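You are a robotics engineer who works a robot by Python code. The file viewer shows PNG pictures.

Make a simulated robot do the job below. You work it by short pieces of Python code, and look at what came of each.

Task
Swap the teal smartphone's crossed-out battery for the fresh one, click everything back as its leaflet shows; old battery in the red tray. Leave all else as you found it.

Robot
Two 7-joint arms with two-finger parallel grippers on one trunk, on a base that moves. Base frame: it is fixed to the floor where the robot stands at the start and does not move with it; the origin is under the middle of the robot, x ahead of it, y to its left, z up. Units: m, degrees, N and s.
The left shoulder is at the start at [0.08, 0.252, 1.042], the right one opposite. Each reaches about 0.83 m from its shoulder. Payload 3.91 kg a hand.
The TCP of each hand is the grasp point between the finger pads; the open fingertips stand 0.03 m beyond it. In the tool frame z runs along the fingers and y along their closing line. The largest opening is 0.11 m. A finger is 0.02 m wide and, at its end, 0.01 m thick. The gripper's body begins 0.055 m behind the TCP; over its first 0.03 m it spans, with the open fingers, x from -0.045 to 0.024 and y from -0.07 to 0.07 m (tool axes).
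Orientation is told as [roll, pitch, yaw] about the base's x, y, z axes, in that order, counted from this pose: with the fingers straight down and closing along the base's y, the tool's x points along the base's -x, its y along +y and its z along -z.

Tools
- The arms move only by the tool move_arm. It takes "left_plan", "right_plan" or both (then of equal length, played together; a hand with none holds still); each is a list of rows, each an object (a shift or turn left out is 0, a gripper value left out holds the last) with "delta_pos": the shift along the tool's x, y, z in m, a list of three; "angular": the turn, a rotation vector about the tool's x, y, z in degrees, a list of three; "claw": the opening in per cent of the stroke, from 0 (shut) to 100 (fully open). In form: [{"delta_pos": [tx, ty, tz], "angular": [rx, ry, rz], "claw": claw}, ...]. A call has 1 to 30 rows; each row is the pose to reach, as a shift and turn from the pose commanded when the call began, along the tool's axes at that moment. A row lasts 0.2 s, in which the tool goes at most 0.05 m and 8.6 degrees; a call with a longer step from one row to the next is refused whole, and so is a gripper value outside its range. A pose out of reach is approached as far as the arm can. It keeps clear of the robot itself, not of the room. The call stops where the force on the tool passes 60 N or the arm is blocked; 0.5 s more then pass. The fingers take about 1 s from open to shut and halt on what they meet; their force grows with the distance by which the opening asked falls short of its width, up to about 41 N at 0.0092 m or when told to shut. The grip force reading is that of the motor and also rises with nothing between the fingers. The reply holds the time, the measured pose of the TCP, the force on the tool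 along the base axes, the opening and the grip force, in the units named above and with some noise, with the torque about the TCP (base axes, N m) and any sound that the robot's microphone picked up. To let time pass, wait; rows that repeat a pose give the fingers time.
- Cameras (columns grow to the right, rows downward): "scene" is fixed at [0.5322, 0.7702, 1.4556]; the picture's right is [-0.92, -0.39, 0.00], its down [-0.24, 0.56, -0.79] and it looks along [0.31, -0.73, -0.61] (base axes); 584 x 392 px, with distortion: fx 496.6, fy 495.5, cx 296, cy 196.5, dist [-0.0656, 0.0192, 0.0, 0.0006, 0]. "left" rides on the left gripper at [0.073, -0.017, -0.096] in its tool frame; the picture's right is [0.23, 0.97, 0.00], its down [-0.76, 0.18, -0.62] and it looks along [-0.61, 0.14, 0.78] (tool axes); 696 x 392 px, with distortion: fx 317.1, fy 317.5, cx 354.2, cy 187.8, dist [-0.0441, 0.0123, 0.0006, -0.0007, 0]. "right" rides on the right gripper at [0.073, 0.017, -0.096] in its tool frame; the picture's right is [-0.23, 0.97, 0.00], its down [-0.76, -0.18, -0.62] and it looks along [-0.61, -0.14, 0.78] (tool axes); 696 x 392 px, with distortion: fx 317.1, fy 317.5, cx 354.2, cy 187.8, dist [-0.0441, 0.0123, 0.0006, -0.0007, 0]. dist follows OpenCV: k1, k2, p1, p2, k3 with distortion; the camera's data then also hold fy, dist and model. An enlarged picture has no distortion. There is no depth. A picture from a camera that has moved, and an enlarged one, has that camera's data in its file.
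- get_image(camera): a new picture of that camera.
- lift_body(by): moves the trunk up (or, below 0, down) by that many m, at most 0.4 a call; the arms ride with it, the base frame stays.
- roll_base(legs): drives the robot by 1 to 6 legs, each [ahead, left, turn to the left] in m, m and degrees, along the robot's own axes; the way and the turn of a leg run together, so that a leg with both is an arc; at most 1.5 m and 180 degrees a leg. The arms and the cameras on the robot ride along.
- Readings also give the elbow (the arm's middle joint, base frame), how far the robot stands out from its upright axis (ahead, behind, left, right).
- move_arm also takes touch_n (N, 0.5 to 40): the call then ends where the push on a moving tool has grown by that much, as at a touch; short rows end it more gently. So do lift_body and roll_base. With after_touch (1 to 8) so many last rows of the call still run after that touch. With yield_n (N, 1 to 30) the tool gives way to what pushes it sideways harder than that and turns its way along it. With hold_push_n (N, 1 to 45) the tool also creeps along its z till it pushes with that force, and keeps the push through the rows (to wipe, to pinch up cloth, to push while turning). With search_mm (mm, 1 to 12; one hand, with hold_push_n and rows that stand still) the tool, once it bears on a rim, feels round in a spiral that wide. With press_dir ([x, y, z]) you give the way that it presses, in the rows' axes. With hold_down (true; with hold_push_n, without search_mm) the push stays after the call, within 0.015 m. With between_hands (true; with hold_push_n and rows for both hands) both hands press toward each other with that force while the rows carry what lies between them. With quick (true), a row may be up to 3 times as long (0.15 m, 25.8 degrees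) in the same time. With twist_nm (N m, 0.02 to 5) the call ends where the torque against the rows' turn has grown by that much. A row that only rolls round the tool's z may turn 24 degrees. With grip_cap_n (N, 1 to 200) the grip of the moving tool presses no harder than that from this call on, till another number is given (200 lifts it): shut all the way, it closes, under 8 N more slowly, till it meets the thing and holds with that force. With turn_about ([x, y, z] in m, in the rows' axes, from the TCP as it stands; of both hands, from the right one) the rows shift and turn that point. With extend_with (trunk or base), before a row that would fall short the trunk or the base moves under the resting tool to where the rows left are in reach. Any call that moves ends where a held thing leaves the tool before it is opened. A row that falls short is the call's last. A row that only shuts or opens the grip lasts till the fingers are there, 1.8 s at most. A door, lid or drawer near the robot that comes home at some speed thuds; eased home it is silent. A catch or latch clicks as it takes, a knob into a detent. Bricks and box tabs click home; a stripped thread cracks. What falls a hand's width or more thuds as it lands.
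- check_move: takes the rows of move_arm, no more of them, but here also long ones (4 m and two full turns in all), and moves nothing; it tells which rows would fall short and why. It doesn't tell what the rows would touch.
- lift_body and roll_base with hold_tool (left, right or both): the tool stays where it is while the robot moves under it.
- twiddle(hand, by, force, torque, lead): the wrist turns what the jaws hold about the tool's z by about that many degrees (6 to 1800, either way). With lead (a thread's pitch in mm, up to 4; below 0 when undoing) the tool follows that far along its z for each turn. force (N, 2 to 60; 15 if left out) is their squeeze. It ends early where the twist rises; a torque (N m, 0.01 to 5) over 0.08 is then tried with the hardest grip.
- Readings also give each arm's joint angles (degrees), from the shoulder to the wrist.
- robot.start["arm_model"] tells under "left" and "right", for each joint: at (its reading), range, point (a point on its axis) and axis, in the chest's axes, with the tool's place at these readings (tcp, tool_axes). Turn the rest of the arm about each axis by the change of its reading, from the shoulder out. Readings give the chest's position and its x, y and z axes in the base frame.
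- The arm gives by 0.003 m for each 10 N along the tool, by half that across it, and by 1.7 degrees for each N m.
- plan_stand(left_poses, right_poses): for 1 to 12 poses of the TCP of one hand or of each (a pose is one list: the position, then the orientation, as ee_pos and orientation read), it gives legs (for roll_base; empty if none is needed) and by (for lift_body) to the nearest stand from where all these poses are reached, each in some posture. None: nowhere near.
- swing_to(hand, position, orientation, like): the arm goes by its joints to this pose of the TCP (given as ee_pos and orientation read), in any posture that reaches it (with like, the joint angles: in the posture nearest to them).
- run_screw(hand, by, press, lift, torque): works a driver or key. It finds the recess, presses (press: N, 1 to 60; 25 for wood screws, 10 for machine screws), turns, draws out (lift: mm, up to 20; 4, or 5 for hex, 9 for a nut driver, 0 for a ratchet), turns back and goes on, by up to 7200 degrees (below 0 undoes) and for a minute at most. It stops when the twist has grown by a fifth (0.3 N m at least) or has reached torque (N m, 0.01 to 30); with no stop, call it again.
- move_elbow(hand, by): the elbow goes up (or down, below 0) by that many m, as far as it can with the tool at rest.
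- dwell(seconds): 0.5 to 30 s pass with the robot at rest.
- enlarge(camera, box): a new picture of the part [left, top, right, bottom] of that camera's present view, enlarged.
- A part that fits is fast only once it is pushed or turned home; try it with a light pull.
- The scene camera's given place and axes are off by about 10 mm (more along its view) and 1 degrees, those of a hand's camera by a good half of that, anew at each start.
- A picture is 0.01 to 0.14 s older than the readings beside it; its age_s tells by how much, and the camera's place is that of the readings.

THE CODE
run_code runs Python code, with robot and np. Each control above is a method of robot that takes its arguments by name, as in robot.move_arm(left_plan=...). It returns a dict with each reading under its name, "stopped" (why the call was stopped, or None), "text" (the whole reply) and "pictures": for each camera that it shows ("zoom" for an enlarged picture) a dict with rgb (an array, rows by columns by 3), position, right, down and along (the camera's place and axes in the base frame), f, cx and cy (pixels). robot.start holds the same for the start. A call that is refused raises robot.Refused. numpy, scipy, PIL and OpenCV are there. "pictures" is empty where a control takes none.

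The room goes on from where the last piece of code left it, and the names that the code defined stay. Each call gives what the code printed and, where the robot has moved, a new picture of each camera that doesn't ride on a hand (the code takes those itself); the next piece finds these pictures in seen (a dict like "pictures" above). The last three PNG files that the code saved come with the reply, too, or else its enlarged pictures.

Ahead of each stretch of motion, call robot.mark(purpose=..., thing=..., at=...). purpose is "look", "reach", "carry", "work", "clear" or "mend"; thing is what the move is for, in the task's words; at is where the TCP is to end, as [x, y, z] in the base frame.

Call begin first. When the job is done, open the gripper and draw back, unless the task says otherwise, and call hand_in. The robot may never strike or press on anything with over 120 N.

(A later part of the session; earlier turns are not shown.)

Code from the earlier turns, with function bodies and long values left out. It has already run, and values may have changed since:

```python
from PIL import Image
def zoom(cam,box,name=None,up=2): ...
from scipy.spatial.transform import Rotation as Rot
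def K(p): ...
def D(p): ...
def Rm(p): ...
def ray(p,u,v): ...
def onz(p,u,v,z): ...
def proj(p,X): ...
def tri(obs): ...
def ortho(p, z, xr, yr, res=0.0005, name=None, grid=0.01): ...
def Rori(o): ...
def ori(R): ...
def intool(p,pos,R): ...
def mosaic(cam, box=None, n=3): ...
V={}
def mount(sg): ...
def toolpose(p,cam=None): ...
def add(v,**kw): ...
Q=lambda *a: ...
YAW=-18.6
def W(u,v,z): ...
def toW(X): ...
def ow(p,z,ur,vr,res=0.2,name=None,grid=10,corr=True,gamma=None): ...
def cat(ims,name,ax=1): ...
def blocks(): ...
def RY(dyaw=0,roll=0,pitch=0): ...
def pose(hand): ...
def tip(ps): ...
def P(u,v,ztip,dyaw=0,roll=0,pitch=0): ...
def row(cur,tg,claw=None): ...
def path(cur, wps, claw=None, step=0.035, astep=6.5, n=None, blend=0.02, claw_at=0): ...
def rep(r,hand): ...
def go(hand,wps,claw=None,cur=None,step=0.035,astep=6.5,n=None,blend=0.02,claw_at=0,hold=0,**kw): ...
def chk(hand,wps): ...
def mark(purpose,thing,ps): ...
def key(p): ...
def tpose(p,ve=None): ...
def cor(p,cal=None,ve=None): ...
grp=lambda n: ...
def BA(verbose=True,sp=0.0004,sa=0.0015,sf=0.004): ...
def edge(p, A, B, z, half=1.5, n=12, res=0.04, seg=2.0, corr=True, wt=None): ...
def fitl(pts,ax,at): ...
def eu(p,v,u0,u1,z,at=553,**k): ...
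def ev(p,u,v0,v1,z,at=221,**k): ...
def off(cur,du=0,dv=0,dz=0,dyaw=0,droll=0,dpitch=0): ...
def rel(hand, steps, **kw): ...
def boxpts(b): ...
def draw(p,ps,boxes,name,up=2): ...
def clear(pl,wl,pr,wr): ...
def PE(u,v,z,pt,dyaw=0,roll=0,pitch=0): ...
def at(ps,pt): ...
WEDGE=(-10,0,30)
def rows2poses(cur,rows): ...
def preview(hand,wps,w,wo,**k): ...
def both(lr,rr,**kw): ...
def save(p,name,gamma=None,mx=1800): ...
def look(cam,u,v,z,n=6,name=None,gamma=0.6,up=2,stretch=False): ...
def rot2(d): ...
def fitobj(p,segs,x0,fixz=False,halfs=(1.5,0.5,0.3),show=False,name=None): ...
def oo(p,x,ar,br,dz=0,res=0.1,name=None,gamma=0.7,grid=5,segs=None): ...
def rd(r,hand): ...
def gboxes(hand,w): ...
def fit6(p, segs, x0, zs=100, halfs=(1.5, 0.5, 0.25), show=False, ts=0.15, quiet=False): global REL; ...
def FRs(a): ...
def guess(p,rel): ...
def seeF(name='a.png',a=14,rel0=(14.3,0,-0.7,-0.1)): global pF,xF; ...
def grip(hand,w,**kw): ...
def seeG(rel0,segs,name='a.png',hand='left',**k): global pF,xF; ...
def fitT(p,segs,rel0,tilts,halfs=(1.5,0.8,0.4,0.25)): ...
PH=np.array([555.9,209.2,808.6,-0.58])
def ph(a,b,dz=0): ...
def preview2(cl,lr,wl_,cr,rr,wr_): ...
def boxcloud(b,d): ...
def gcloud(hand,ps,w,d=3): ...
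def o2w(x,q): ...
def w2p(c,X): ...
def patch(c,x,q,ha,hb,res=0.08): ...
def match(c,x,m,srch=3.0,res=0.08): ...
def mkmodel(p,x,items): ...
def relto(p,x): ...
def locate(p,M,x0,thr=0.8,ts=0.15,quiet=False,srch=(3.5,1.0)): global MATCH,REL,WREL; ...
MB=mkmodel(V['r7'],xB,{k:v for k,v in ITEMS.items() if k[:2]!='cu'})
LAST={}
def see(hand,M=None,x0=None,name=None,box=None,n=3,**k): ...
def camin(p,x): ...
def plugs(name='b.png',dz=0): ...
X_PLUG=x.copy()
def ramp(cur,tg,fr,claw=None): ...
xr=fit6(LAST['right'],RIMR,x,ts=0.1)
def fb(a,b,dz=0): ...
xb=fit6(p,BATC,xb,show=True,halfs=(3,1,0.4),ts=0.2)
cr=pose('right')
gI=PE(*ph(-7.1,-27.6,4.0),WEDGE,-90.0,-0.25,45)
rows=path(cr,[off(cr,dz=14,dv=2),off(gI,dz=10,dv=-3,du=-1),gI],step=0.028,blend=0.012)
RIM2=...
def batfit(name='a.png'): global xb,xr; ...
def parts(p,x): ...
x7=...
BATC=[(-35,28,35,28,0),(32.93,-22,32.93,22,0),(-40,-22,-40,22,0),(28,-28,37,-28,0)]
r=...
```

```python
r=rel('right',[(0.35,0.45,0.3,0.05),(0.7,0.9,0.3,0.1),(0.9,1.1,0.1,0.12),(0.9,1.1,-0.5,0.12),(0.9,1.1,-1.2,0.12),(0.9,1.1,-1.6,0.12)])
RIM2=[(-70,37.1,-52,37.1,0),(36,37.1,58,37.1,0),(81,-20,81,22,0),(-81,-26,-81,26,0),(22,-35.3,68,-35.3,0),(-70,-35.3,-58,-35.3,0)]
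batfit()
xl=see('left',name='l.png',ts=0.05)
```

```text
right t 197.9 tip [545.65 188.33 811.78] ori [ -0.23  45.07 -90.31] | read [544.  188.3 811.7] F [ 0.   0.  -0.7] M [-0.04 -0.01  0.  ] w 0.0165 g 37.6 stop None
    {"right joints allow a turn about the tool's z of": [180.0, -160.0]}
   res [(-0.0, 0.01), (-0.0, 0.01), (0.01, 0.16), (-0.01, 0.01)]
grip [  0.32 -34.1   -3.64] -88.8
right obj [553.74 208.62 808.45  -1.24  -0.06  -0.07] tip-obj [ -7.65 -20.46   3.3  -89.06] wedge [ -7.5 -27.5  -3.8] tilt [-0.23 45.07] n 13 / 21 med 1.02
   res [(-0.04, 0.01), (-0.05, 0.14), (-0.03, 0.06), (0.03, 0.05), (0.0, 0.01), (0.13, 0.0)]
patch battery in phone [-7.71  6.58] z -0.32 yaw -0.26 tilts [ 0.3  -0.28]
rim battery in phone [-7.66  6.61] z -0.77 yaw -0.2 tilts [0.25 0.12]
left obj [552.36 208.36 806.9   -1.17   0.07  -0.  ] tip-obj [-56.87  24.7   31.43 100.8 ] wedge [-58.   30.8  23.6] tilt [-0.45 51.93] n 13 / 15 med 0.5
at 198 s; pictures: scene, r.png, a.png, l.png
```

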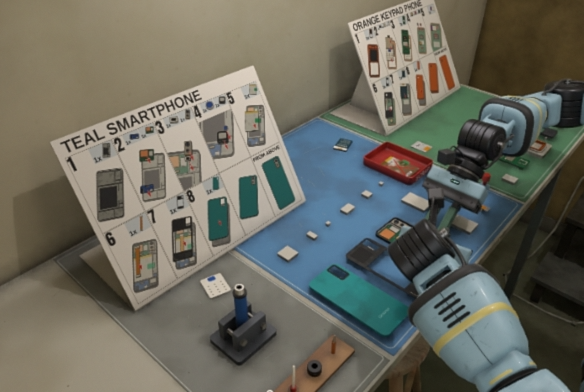

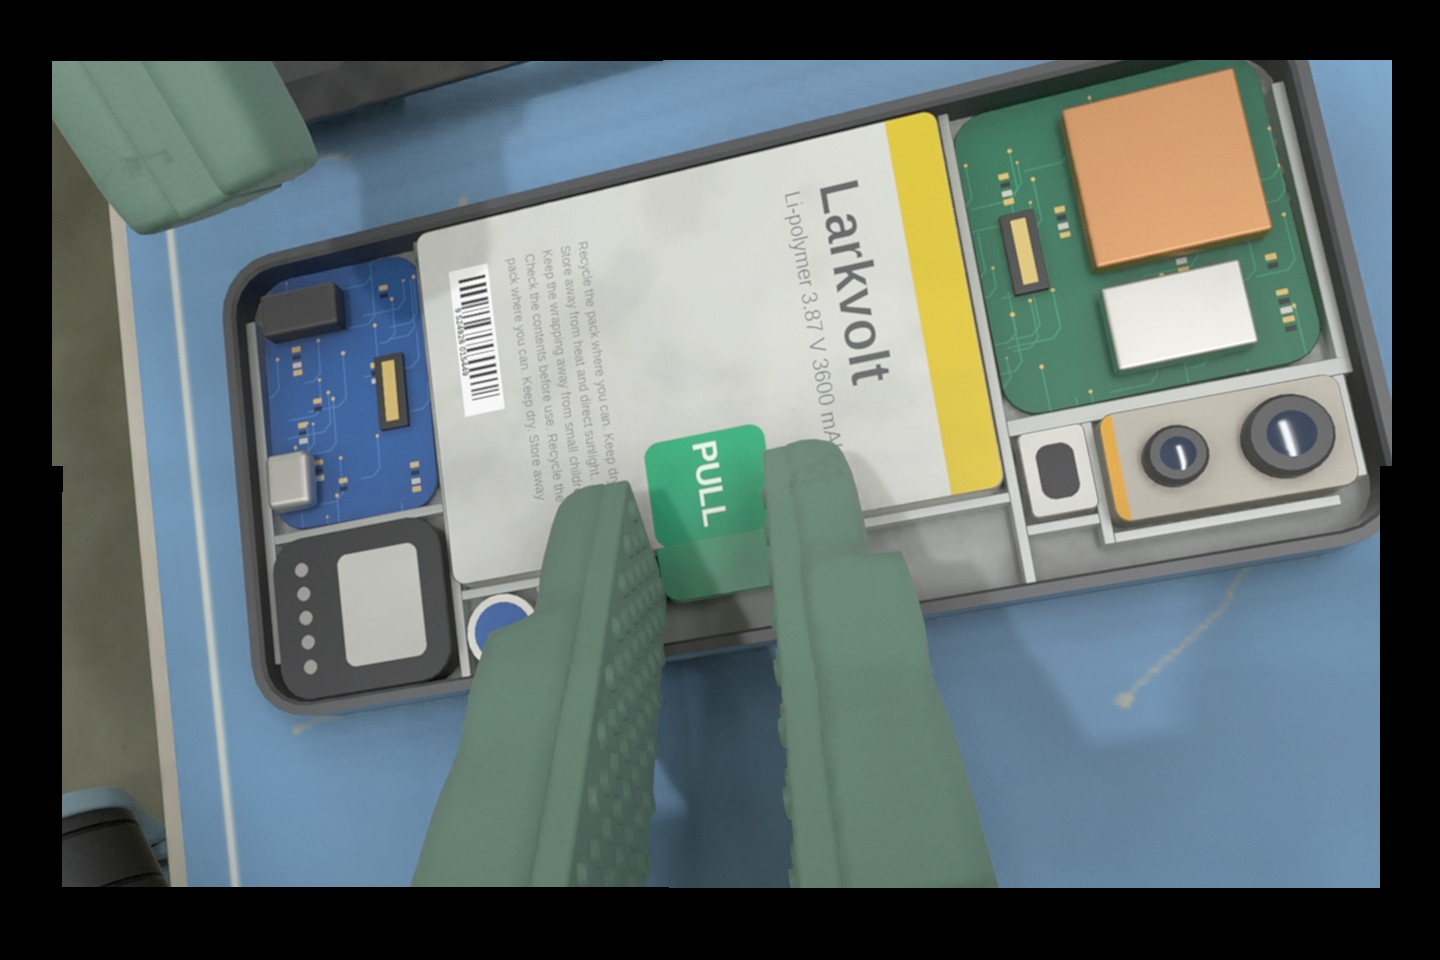

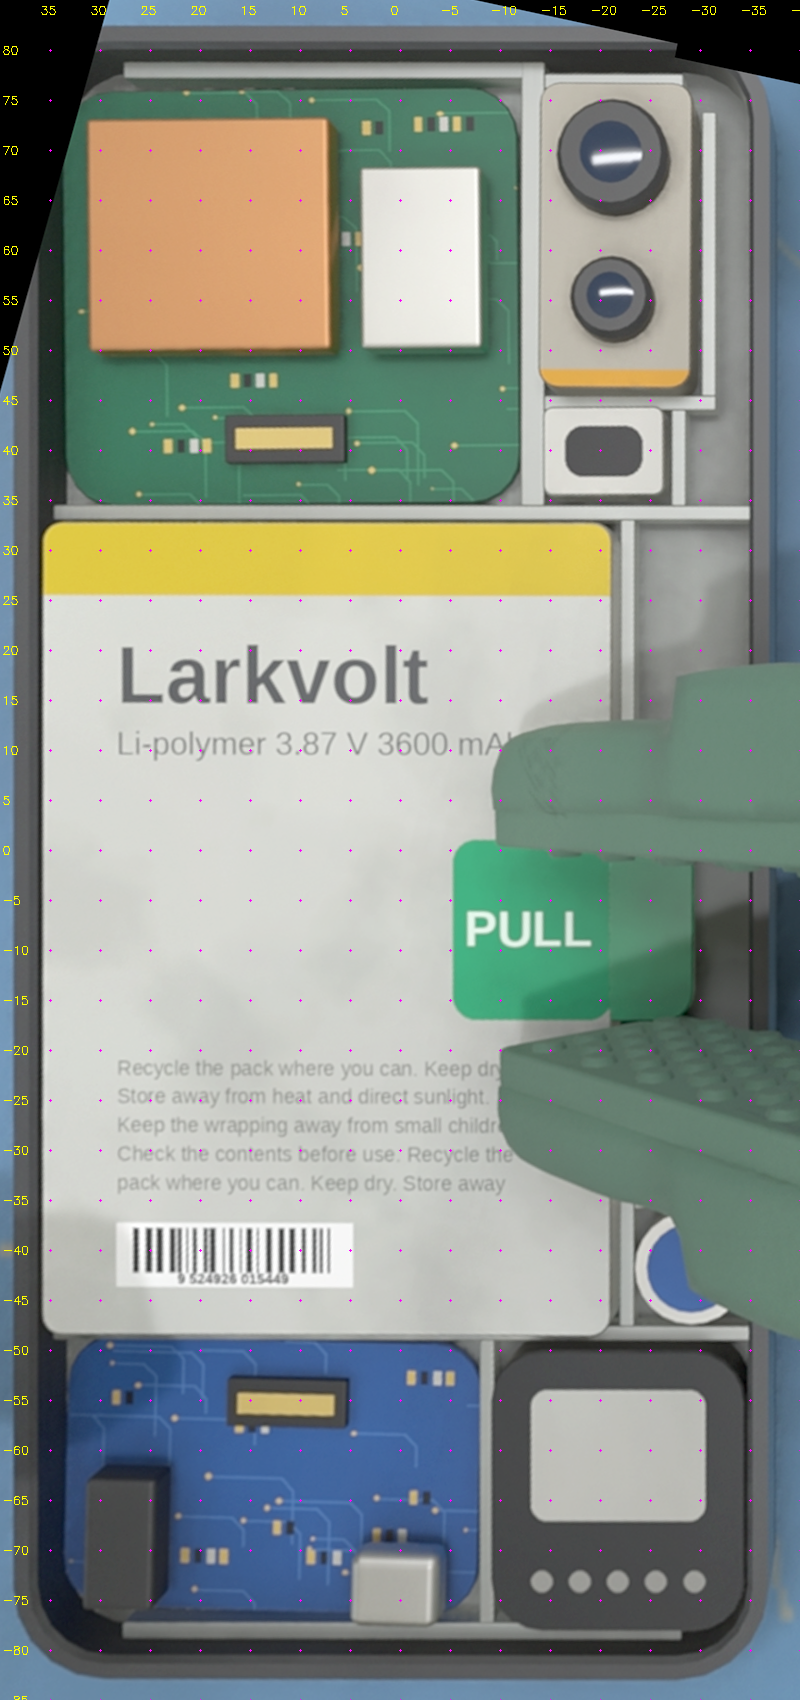

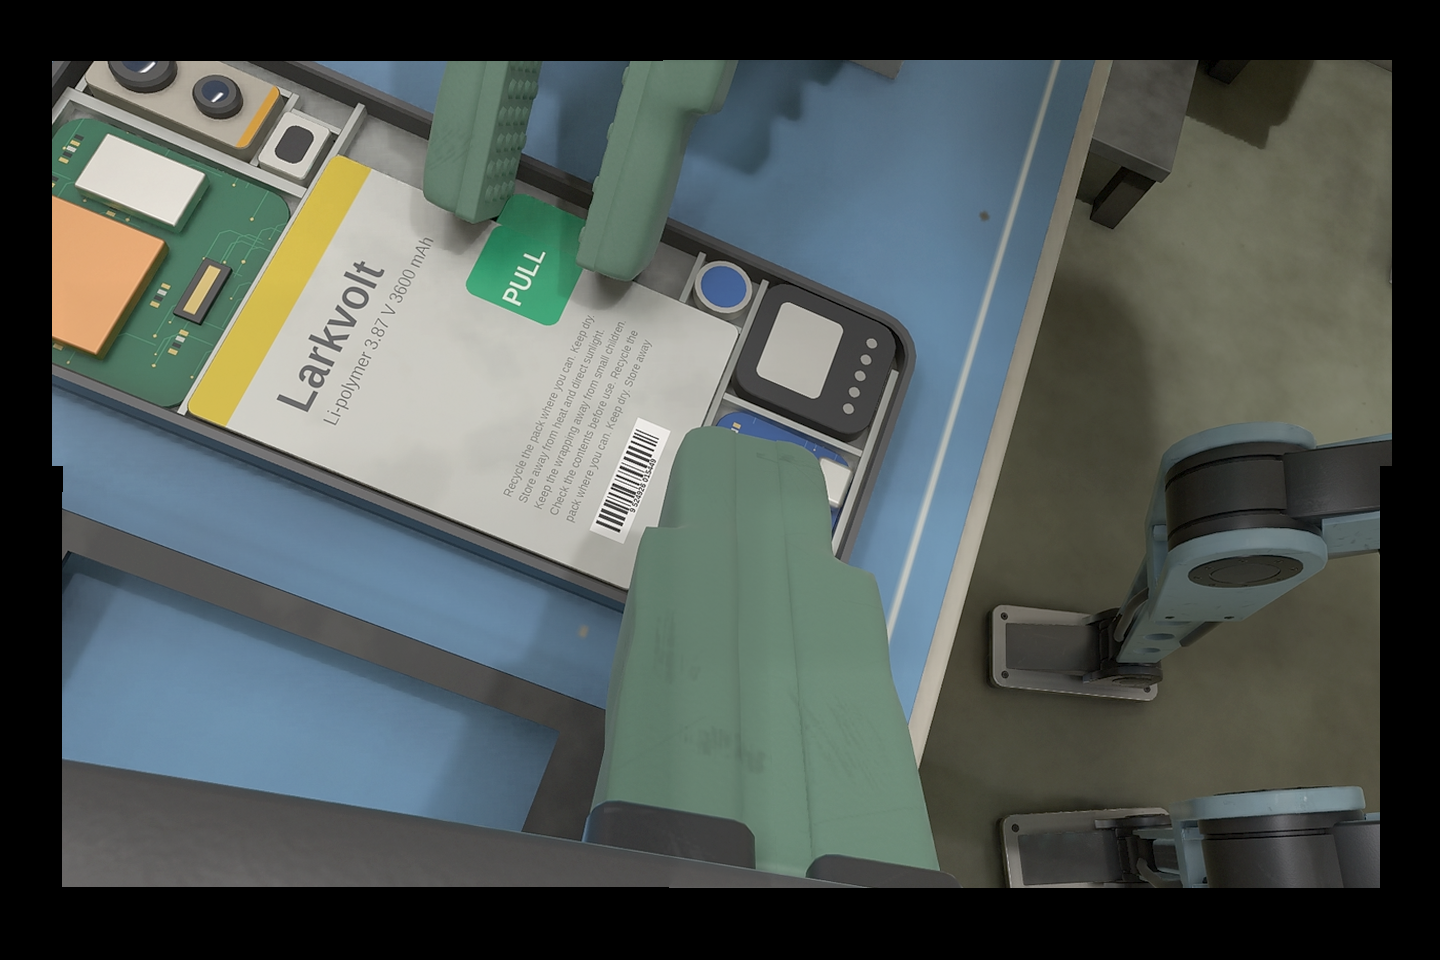

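```python
mark('work','fresh battery',off(pose('right'),dz=-0.6))
r=rel('right',[(0.1,0,-1.2,0),(0.1,0,-2.4,0),(0.1,0,-2.8,0)])
batfit()
```

```text
right t 198.6 tip [545.05 189.54 811.15] ori [ -0.    45.4  -90.11] | read [545.1 189.6 810.6] F [ 0.4 -1.8  4.5] M [0.04 0.01 0.01] w 0.0165 g 38.6 stop None
    {"right joints allow a turn about the tool's z of": [180.0, -160.0]}
   res [(0.0, 0.01), (-0.0, 0.01), (-0.0, 0.01), (0.01, 0.01)]
grip [  0.22 -34.1   -3.21] -88.76
right obj [552.47 209.33 808.35  -1.24  -0.04  -0.04] tip-obj [ -6.99 -19.95   2.79 -88.87] wedge [ -6.9 -27.   -4.3] tilt [-0.  45.4] n 13 / 21 med 0.93
   res [(-0.04, 0.01), (-0.03, 0.13), (-0.03, 0.07), (0.01, 0.04), (-0.0, 0.01), (0.15, 0.0)]
patch battery in phone [-7.01  7.13] z -0.95 yaw -0.11 tilts [0.23 0.3 ]
rim battery in phone [-6.98  7.17] z -1.39 yaw -0.06 tilts [0.19 0.63]
at 199 s; pictures: scene, r.png, a.png
```

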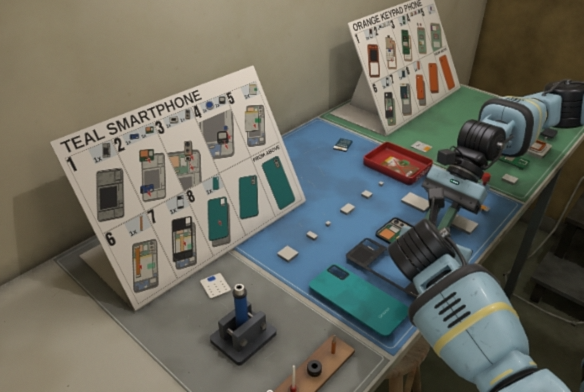

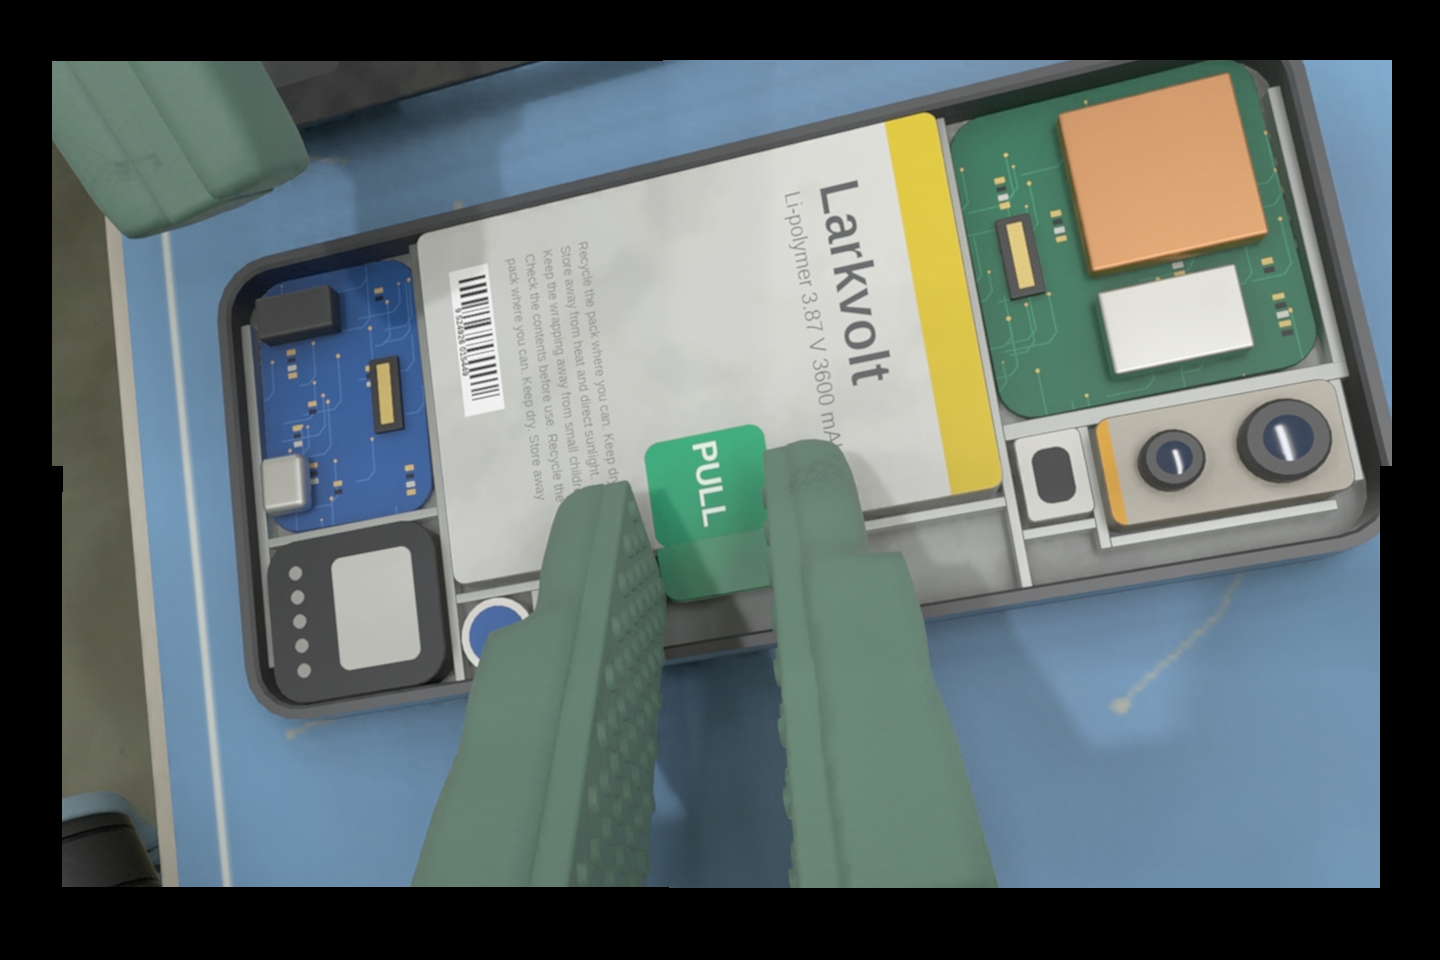

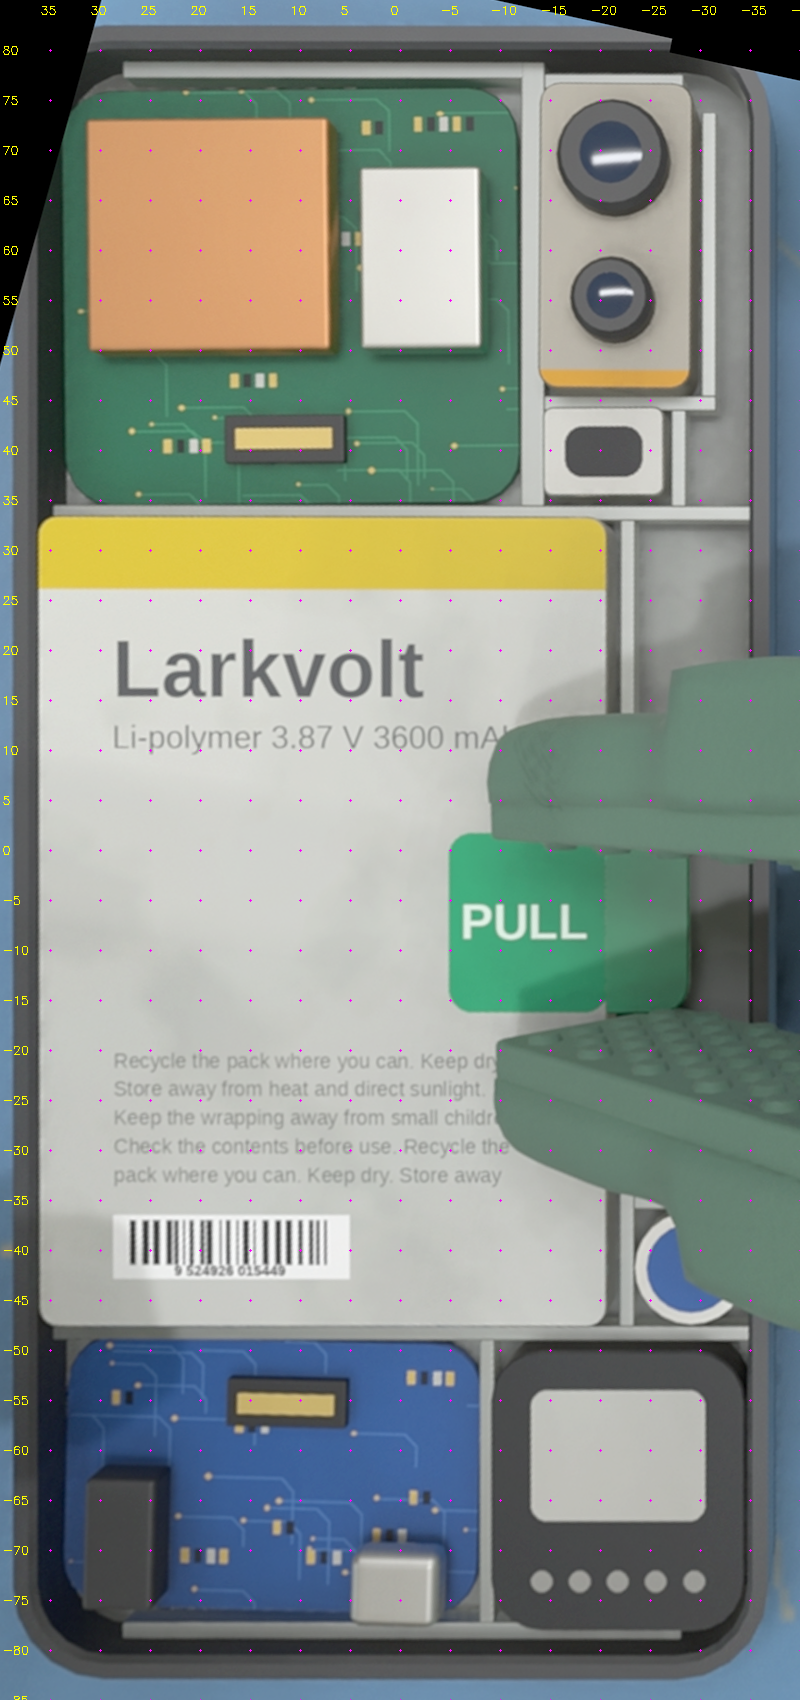

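```python
mark('clear','fresh battery',pose('right'))
r=rel('right',[(-0.2,-0.7,1.5,0),(-0.2,-0.7,1.5,0,23)])
cr=pose('right')
gF=P(598.8,20.8,816.5,-180,0,10.0)
mid=(gF[0]+W(-4,14,14),(Rot.from_matrix(gF[1])*Rot.from_rotvec(0.08*Rot.from_matrix(gF[1].T@cr[1]).as_rotvec())).as_matrix())
wps=[off(cr,dz=18,dv=-4),mid,gF]
preview('right',wps,23,0,astep=7.5,step=0.03,blend=0.01)
rows=path(cr,wps,astep=7.5,step=0.03,blend=0.01)
t=robot.check_move(right_plan=rows)['text']; print(t)
if 'every row' in t:
    mark('reach','flex cable',gF)
    r=robot.move_arm(right_plan=rows); rep(r,'right')
    p=mosaic('right',[140,0,570,392],3); LAST['right']=p; save(p,'r.png',0.7)
    xl=see('left',name='l.png',ts=0.05)
```

```text
right t 199.6 tip [543.93 188.79 812.43] ori [  0.14  45.11 -90.03] | read [544.5 188.  810.3] F [0.1 0.  3. ] M [ 0.05  0.03 -0.01] w 0.0229 g 1.1 stop None
    {"right joints allow a turn about the tool's z of": [180.0, -160.0]}
rows 15 clear [42.5, 48.4, 59.6, 71.6, 84.0, 96.9, 110.2, 123.3, 136.0, 148.7, 154.5, 159.5, 165.1, 168.8, 170.4] low [814, 822, 822, 822, 821, 821, 822, 822, 823, 824, 825, 826, 825, 817, 814]
every row is in reach
right t 203.1 tip [599.03  19.01 812.95] ori [  0.09   9.95 180.09] | read [599.8  20.8 810.9] F [-0.3  0.3  1. ] M [ 0.02 -0.    0.01] w 0.0227 g 0.1 stop None
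    {"right joints allow a turn about the tool's z of": [90.0, -250.0]}
left obj [549.2  208.31 807.55  -1.63   0.02   0.06] tip-obj [-53.88  24.3   30.79 101.24] wedge [-55.1  30.4  22.9] tilt [-0.45 51.93] n 15 / 16 med 0.31
at 203 s; pictures: scene, r.png, l.png
```

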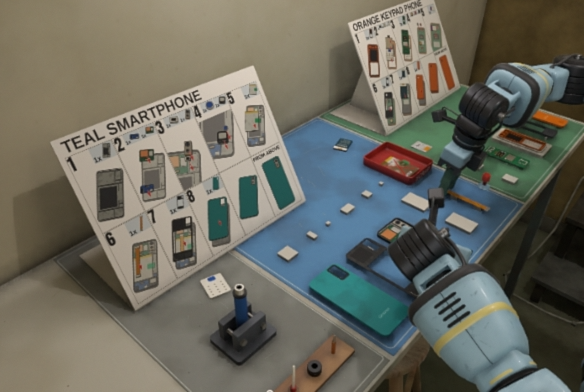

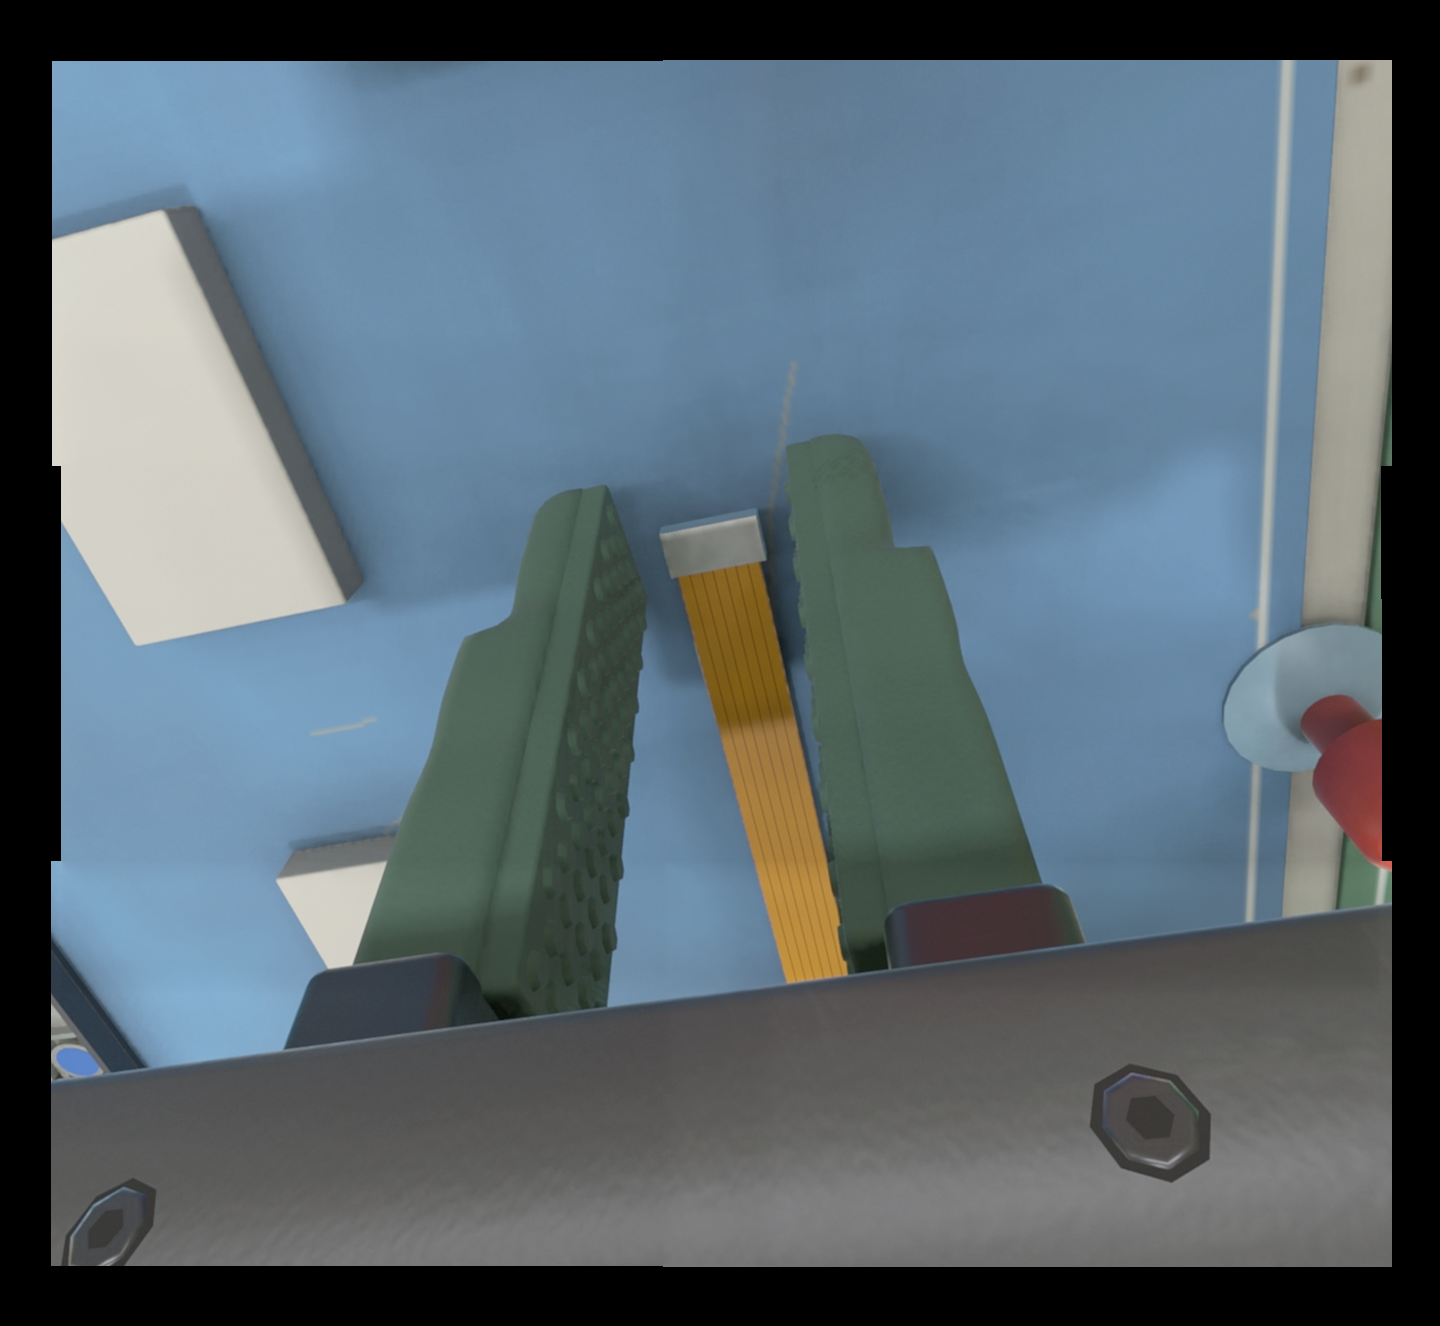

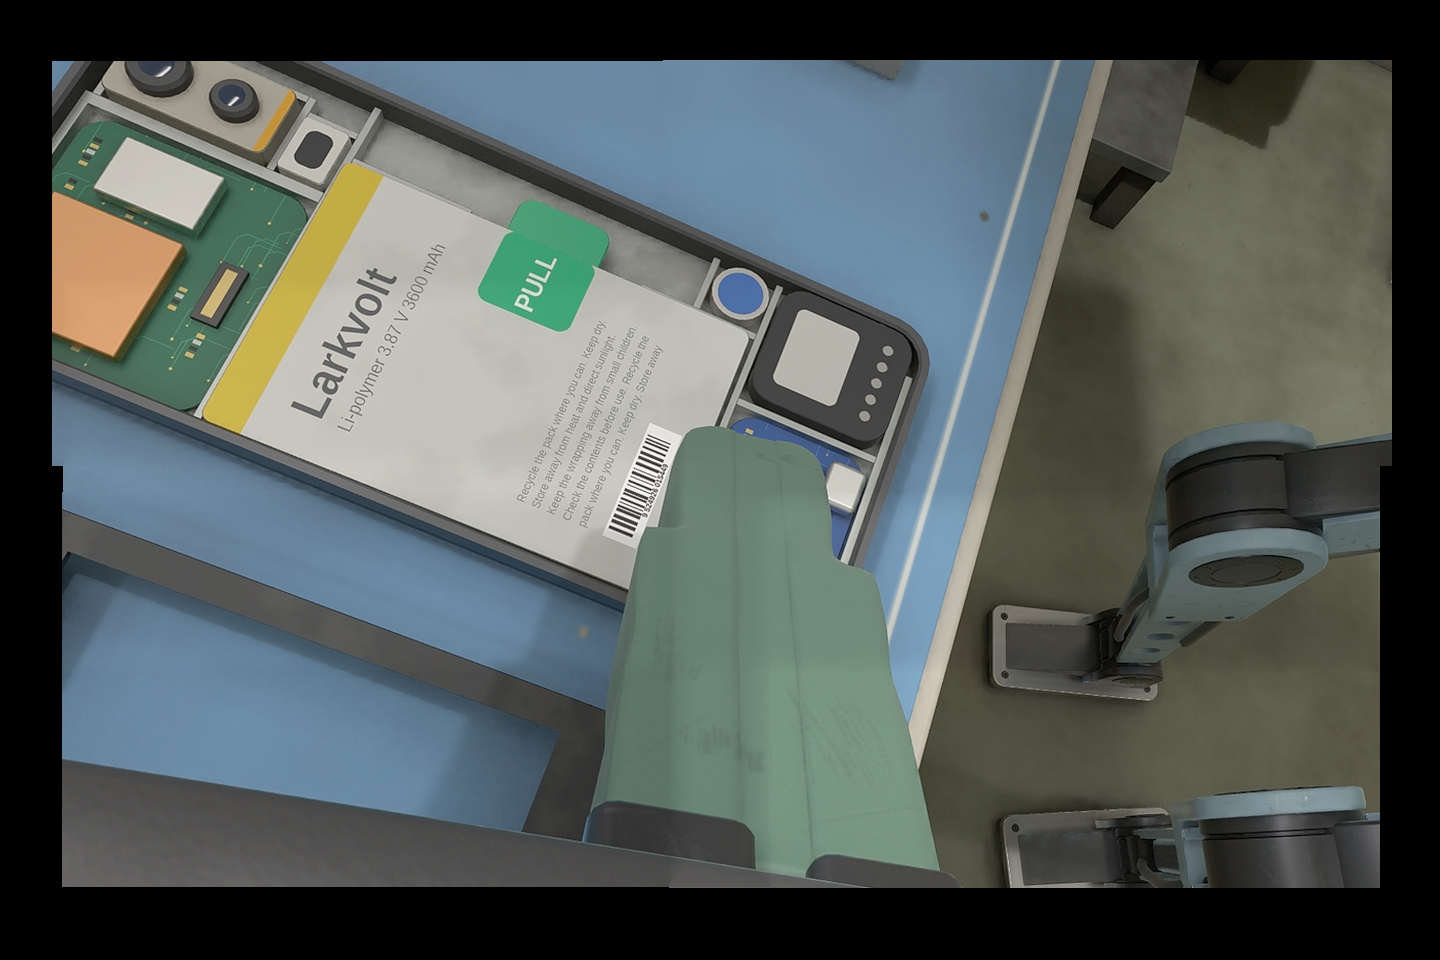

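```python
V['r12']=LAST['right']; V['l17']=LAST['left']
PH[:]=[549.7,208.6,808.3,-1.7]
FLX=[(-25,17.9,0,17.9,0),(26,17.9,36,17.9,0),(-12,5.9,0,5.9,0),(26,5.9,36,5.9,0),(38,7,38,17,0),(39,18.9,44,18.9,0),(39,4.9,44,4.9,0)]
for k in ('rFlexRest','r12'):
    p=V[k]; xf=fit6(p,FLX,[553.1,9.0,811.2,0],halfs=(2.0,),ts=0.01,zs=0.05,quiet=True) if False else None
    xf=fit6(p,FLX[:5],[553.1 if k=='rFlexRest' else 552.6,9.0 if k=='rFlexRest' else 8.3,811.2,-0.2],halfs=(1.2,0.5,0.25),ts=0.01,zs=0.01,show=True)
    xf=fit6(p,FLX,xf,halfs=(0.3,0.25),ts=0.01,show=True)
X0=np.array([553.1,9.0,811.2,0.0])
def stat(p):
    out={}
    for nm,(px,py,z) in dict(b1=(165,217,808.6),b2=(347,616,808.6),b3=(135,659,808.6),s1=(807,374,801.5),s2=(370,737,801.5),s3=(1276,628,801.5),s4=(316,748,801.5)).items():
        X=toW(onz(cor(p,ve={}),px,py,811.2/1000)) if False else None
    return out
a=oo(V['r12'],xf,(-30,55),(-10,35),0,0.08,segs=FLX); b=oo(V['rPlug'],X_PLUG,(-30,55),(-10,35),0,0.08)
Image.fromarray(np.hstack([a,b])).save('a.png')
```

```text
res [(-0.01, 0.02), (0.04, 0.02), (0.03, 0.08), (-0.08, 0.02), (0.0, 0.01)]
obj [552.91   9.28 811.2   -0.57   0.     0.  ]  tip-obj [ 46.45  12.38  -1.67 180.63] tilt [0.11 9.74] mad 0.029
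   res [(-0.0, 0.01), (0.02, 0.02), (0.08, 0.09), (-0.09, 0.03), (0.0, 0.0), (-0.0, 0.01), (0.04, 0.04)]
obj [553.13   9.21 811.65  -0.53   0.     0.  ]  tip-obj [ 46.24  12.42  -2.12 180.59] tilt [0.11 9.74] mad 0.025
   res [(0.02, 0.0), (0.08, 0.01), (-0.07, 0.01), (-0.07, 0.02), (-0.0, 0.0)]
obj [553.47   8.37 811.2   -0.54   0.     0.  ]  tip-obj [ 45.46  11.06   1.75 180.62] tilt [0.09 9.95] mad 0.022
   res [(0.0, 0.01), (0.01, 0.01), (-0.01, 0.02), (-0.02, 0.02), (0.0, 0.0), (-0.02, 0.04), (0.1, 0.02)]
obj [554.15   8.14 812.72  -0.44  -0.    -0.  ]  tip-obj [ 44.79  11.21   0.24 180.53] tilt [0.09 9.95] mad 0.006
at 203 s; pictures: a.png
```

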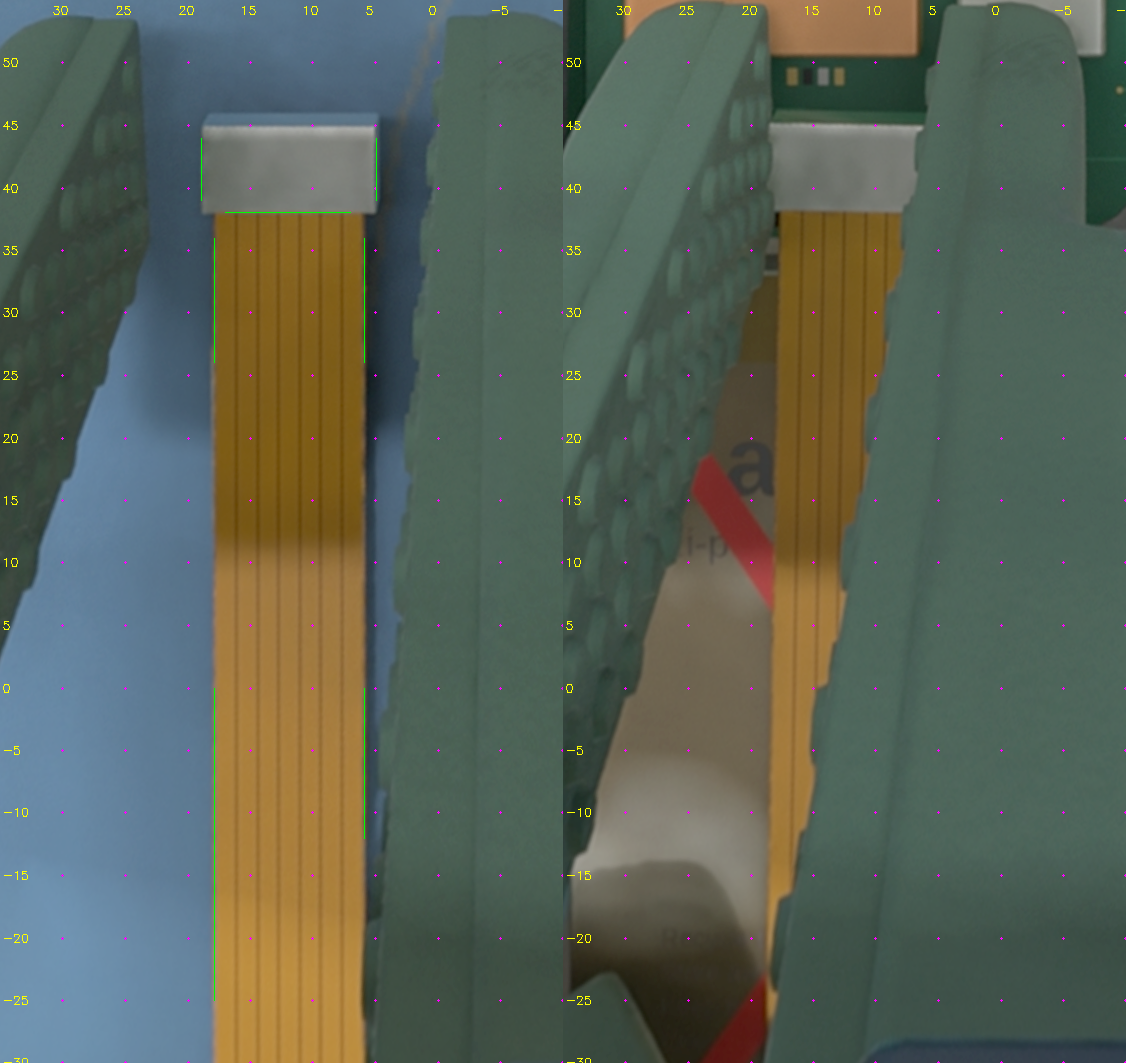

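```python
r=rel('right',[(0.15,0.35,-0.9,-0.3),(0.3,0.6,-1.6,-0.5),(0.3,0.6,-1.8,-0.55)])
p=mosaic('right',[140,0,570,392],3)
ps=toolpose(p); x0=np.r_[tip(ps)-[45.3,11.4,-1],-0.45]
xf=fit6(p,FLX[:5],x0,halfs=(1.2,0.5,0.25),ts=0.01,zs=0.01); xf=fit6(p,FLX,xf,halfs=(0.3,0.25),ts=0.01,show=True)
if abs(REL[1]-11.9)<1.0 and -2.3<REL[2]<-0.4 and abs(REL[0]-45.4)<1.3:
    r=grip('right',4,grip_cap_n=25)
p=mosaic('right',[140,0,570,392],3); LAST['right']=p; save(p,'r.png',0.7)
q=look('scene',548,22,810,n=9,name='b.png')
```

```text
right t 204.0 tip [600.36  21.36 812.02] ori [  0.02   9.79 179.5 ] | read [600.1  20.4 811. ] F [0.6 1.  0.4] M [-0.03  0.01 -0.01] w 0.0227 g 0.2 stop None
    {"right joints allow a turn about the tool's z of": [90.0, -250.0]}
obj [554.81   9.74 813.02  -0.59   0.    -0.  ]  tip-obj [ 45.43  12.09  -1.   180.09] tilt [0.02 9.79] mad 0.007
   res [(0.0, 0.0), (0.0, 0.02), (-0.0, 0.03), (-0.03, 0.02), (-0.0, 0.01), (-0.02, 0.01), (0.07, 0.03)]
obj [554.56   9.83 812.45  -0.6   -0.     0.  ]  tip-obj [ 45.68  12.01  -0.44 180.1 ] tilt [0.02 9.79] mad 0.005
right t 205.0 tip [600.39  21.38 812.01] ori [  0.01   9.8  179.51] | read [600.2  20.6 811.1] F [-0.  -0.9 -0.6] M [-0.   -0.02 -0.02] w 0.0129 g 24.5 stop None
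    {'left_mean force': [-0.05, 0.01, 0.39], 'right_mean force': [-0.05, 0.02, -0.12], "right joints allow a turn about the tool's z of": [90.0, -250.0]}
at 205 s; pictures: scene, r.png, b.png
```

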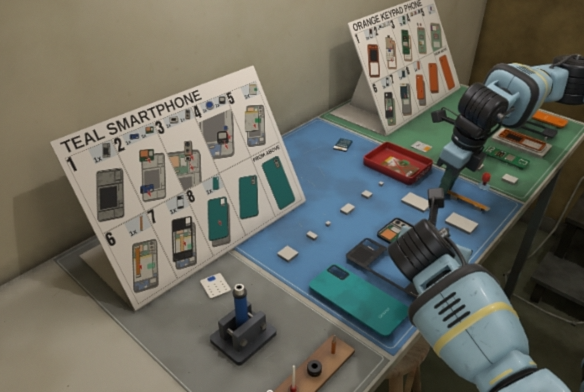

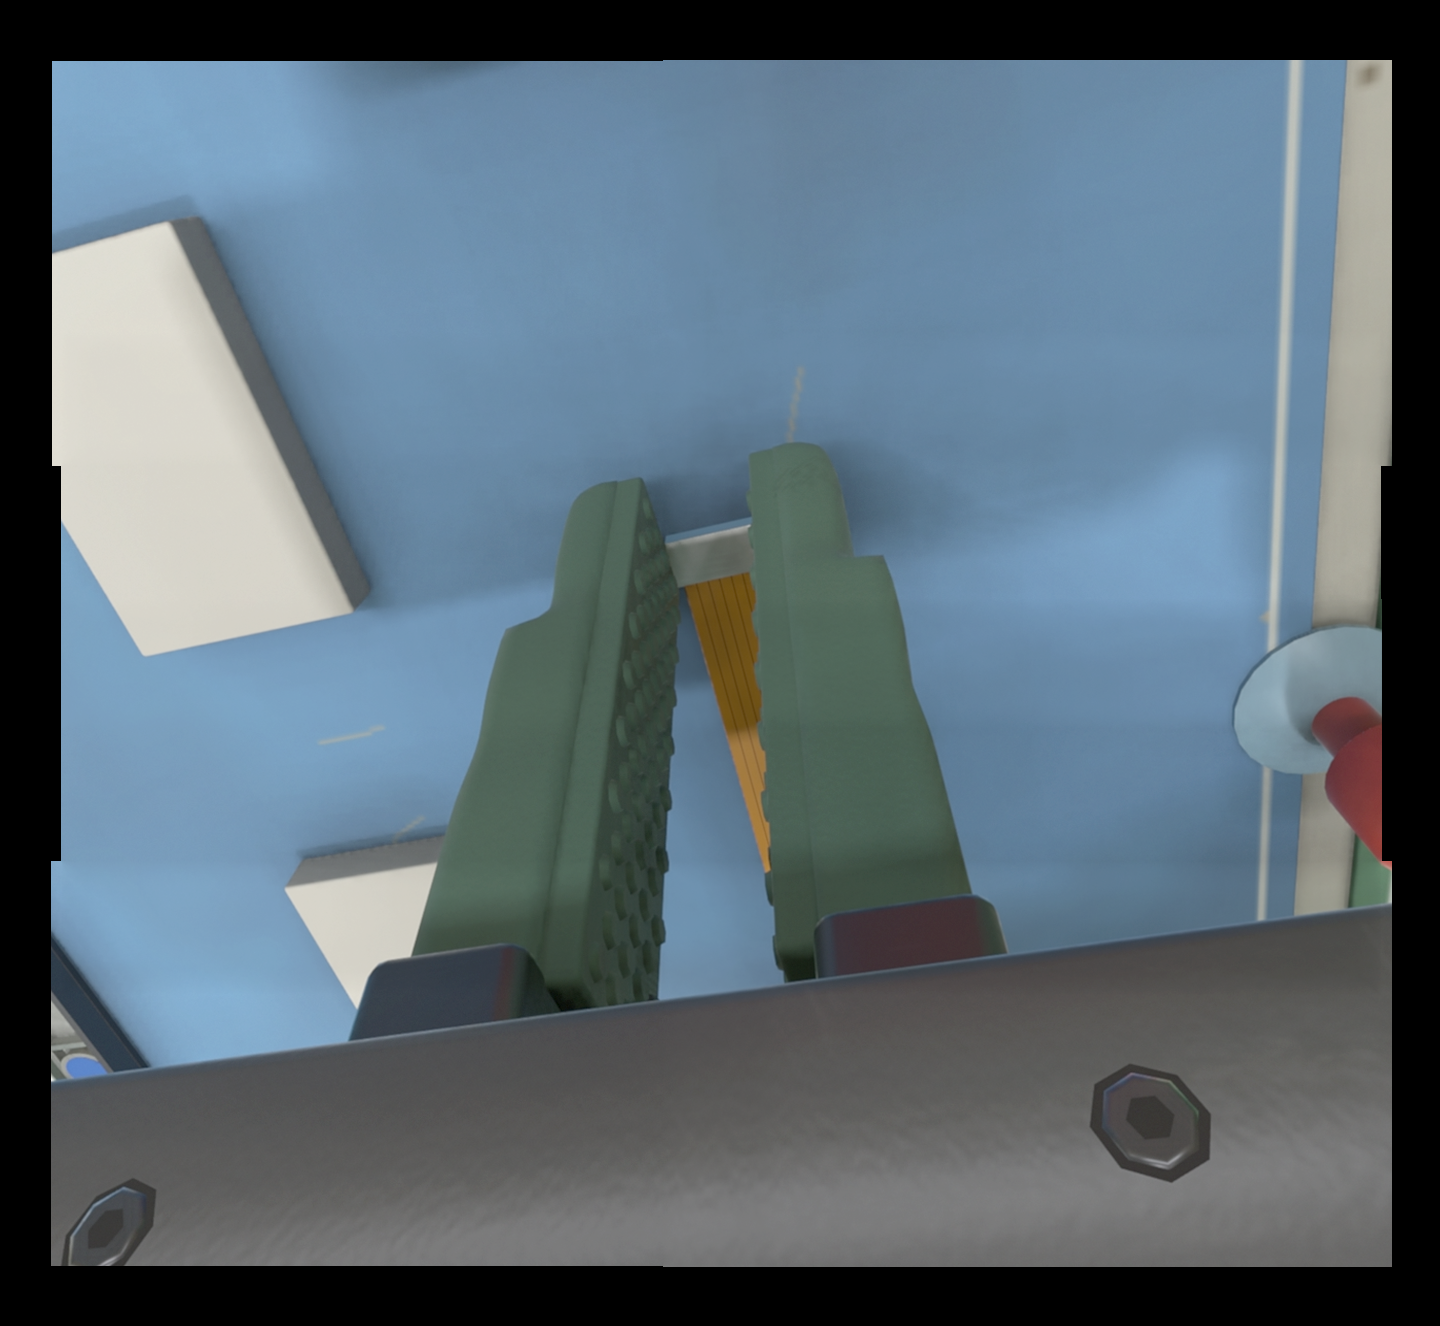

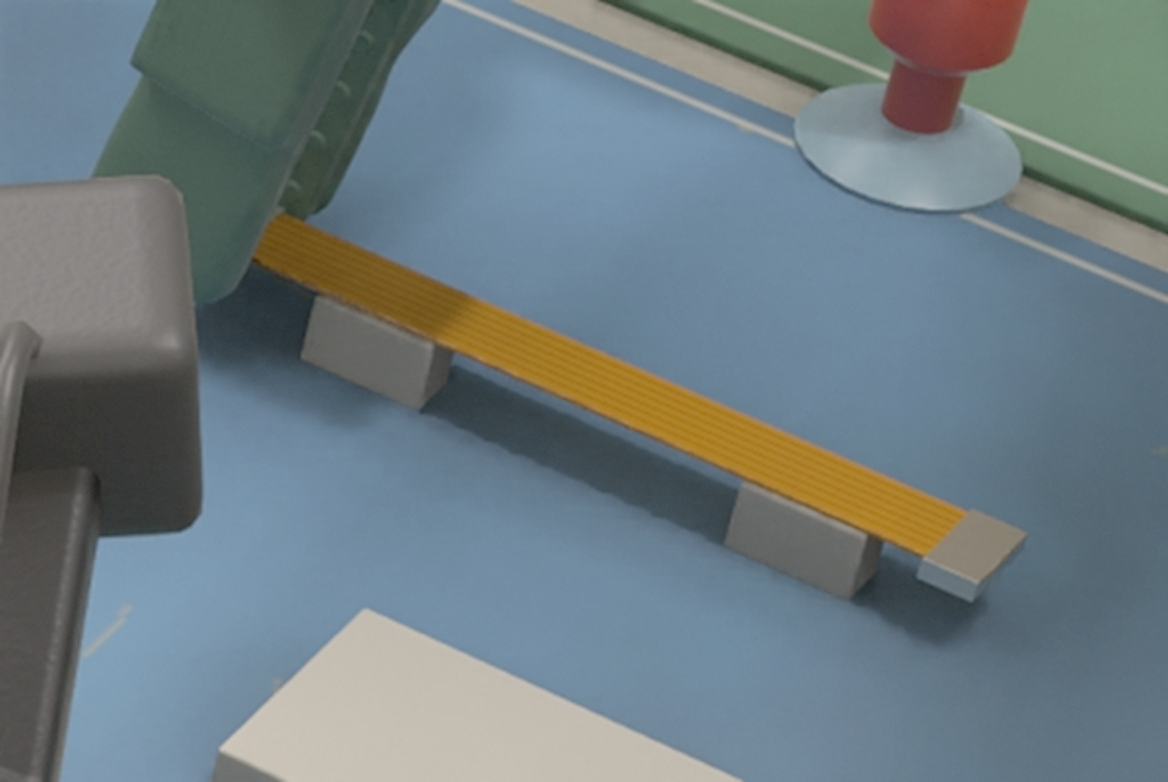

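```python
t=tip(pose('right'))
q=look('right',t[0]-4,t[1],t[2],n=9,name='a.png',gamma=0.6)
a=oo(LAST['right'],xf,(-30,55),(-5,30),0,0.08,segs=FLX); b=oo(q,xf,(25,55),(-5,30),0,0.03)
Image.fromarray(a).save('b.png'); Image.fromarray(b).save('c.png')
```

```text
at 205 s; pictures: a.png, b.png, c.png
```

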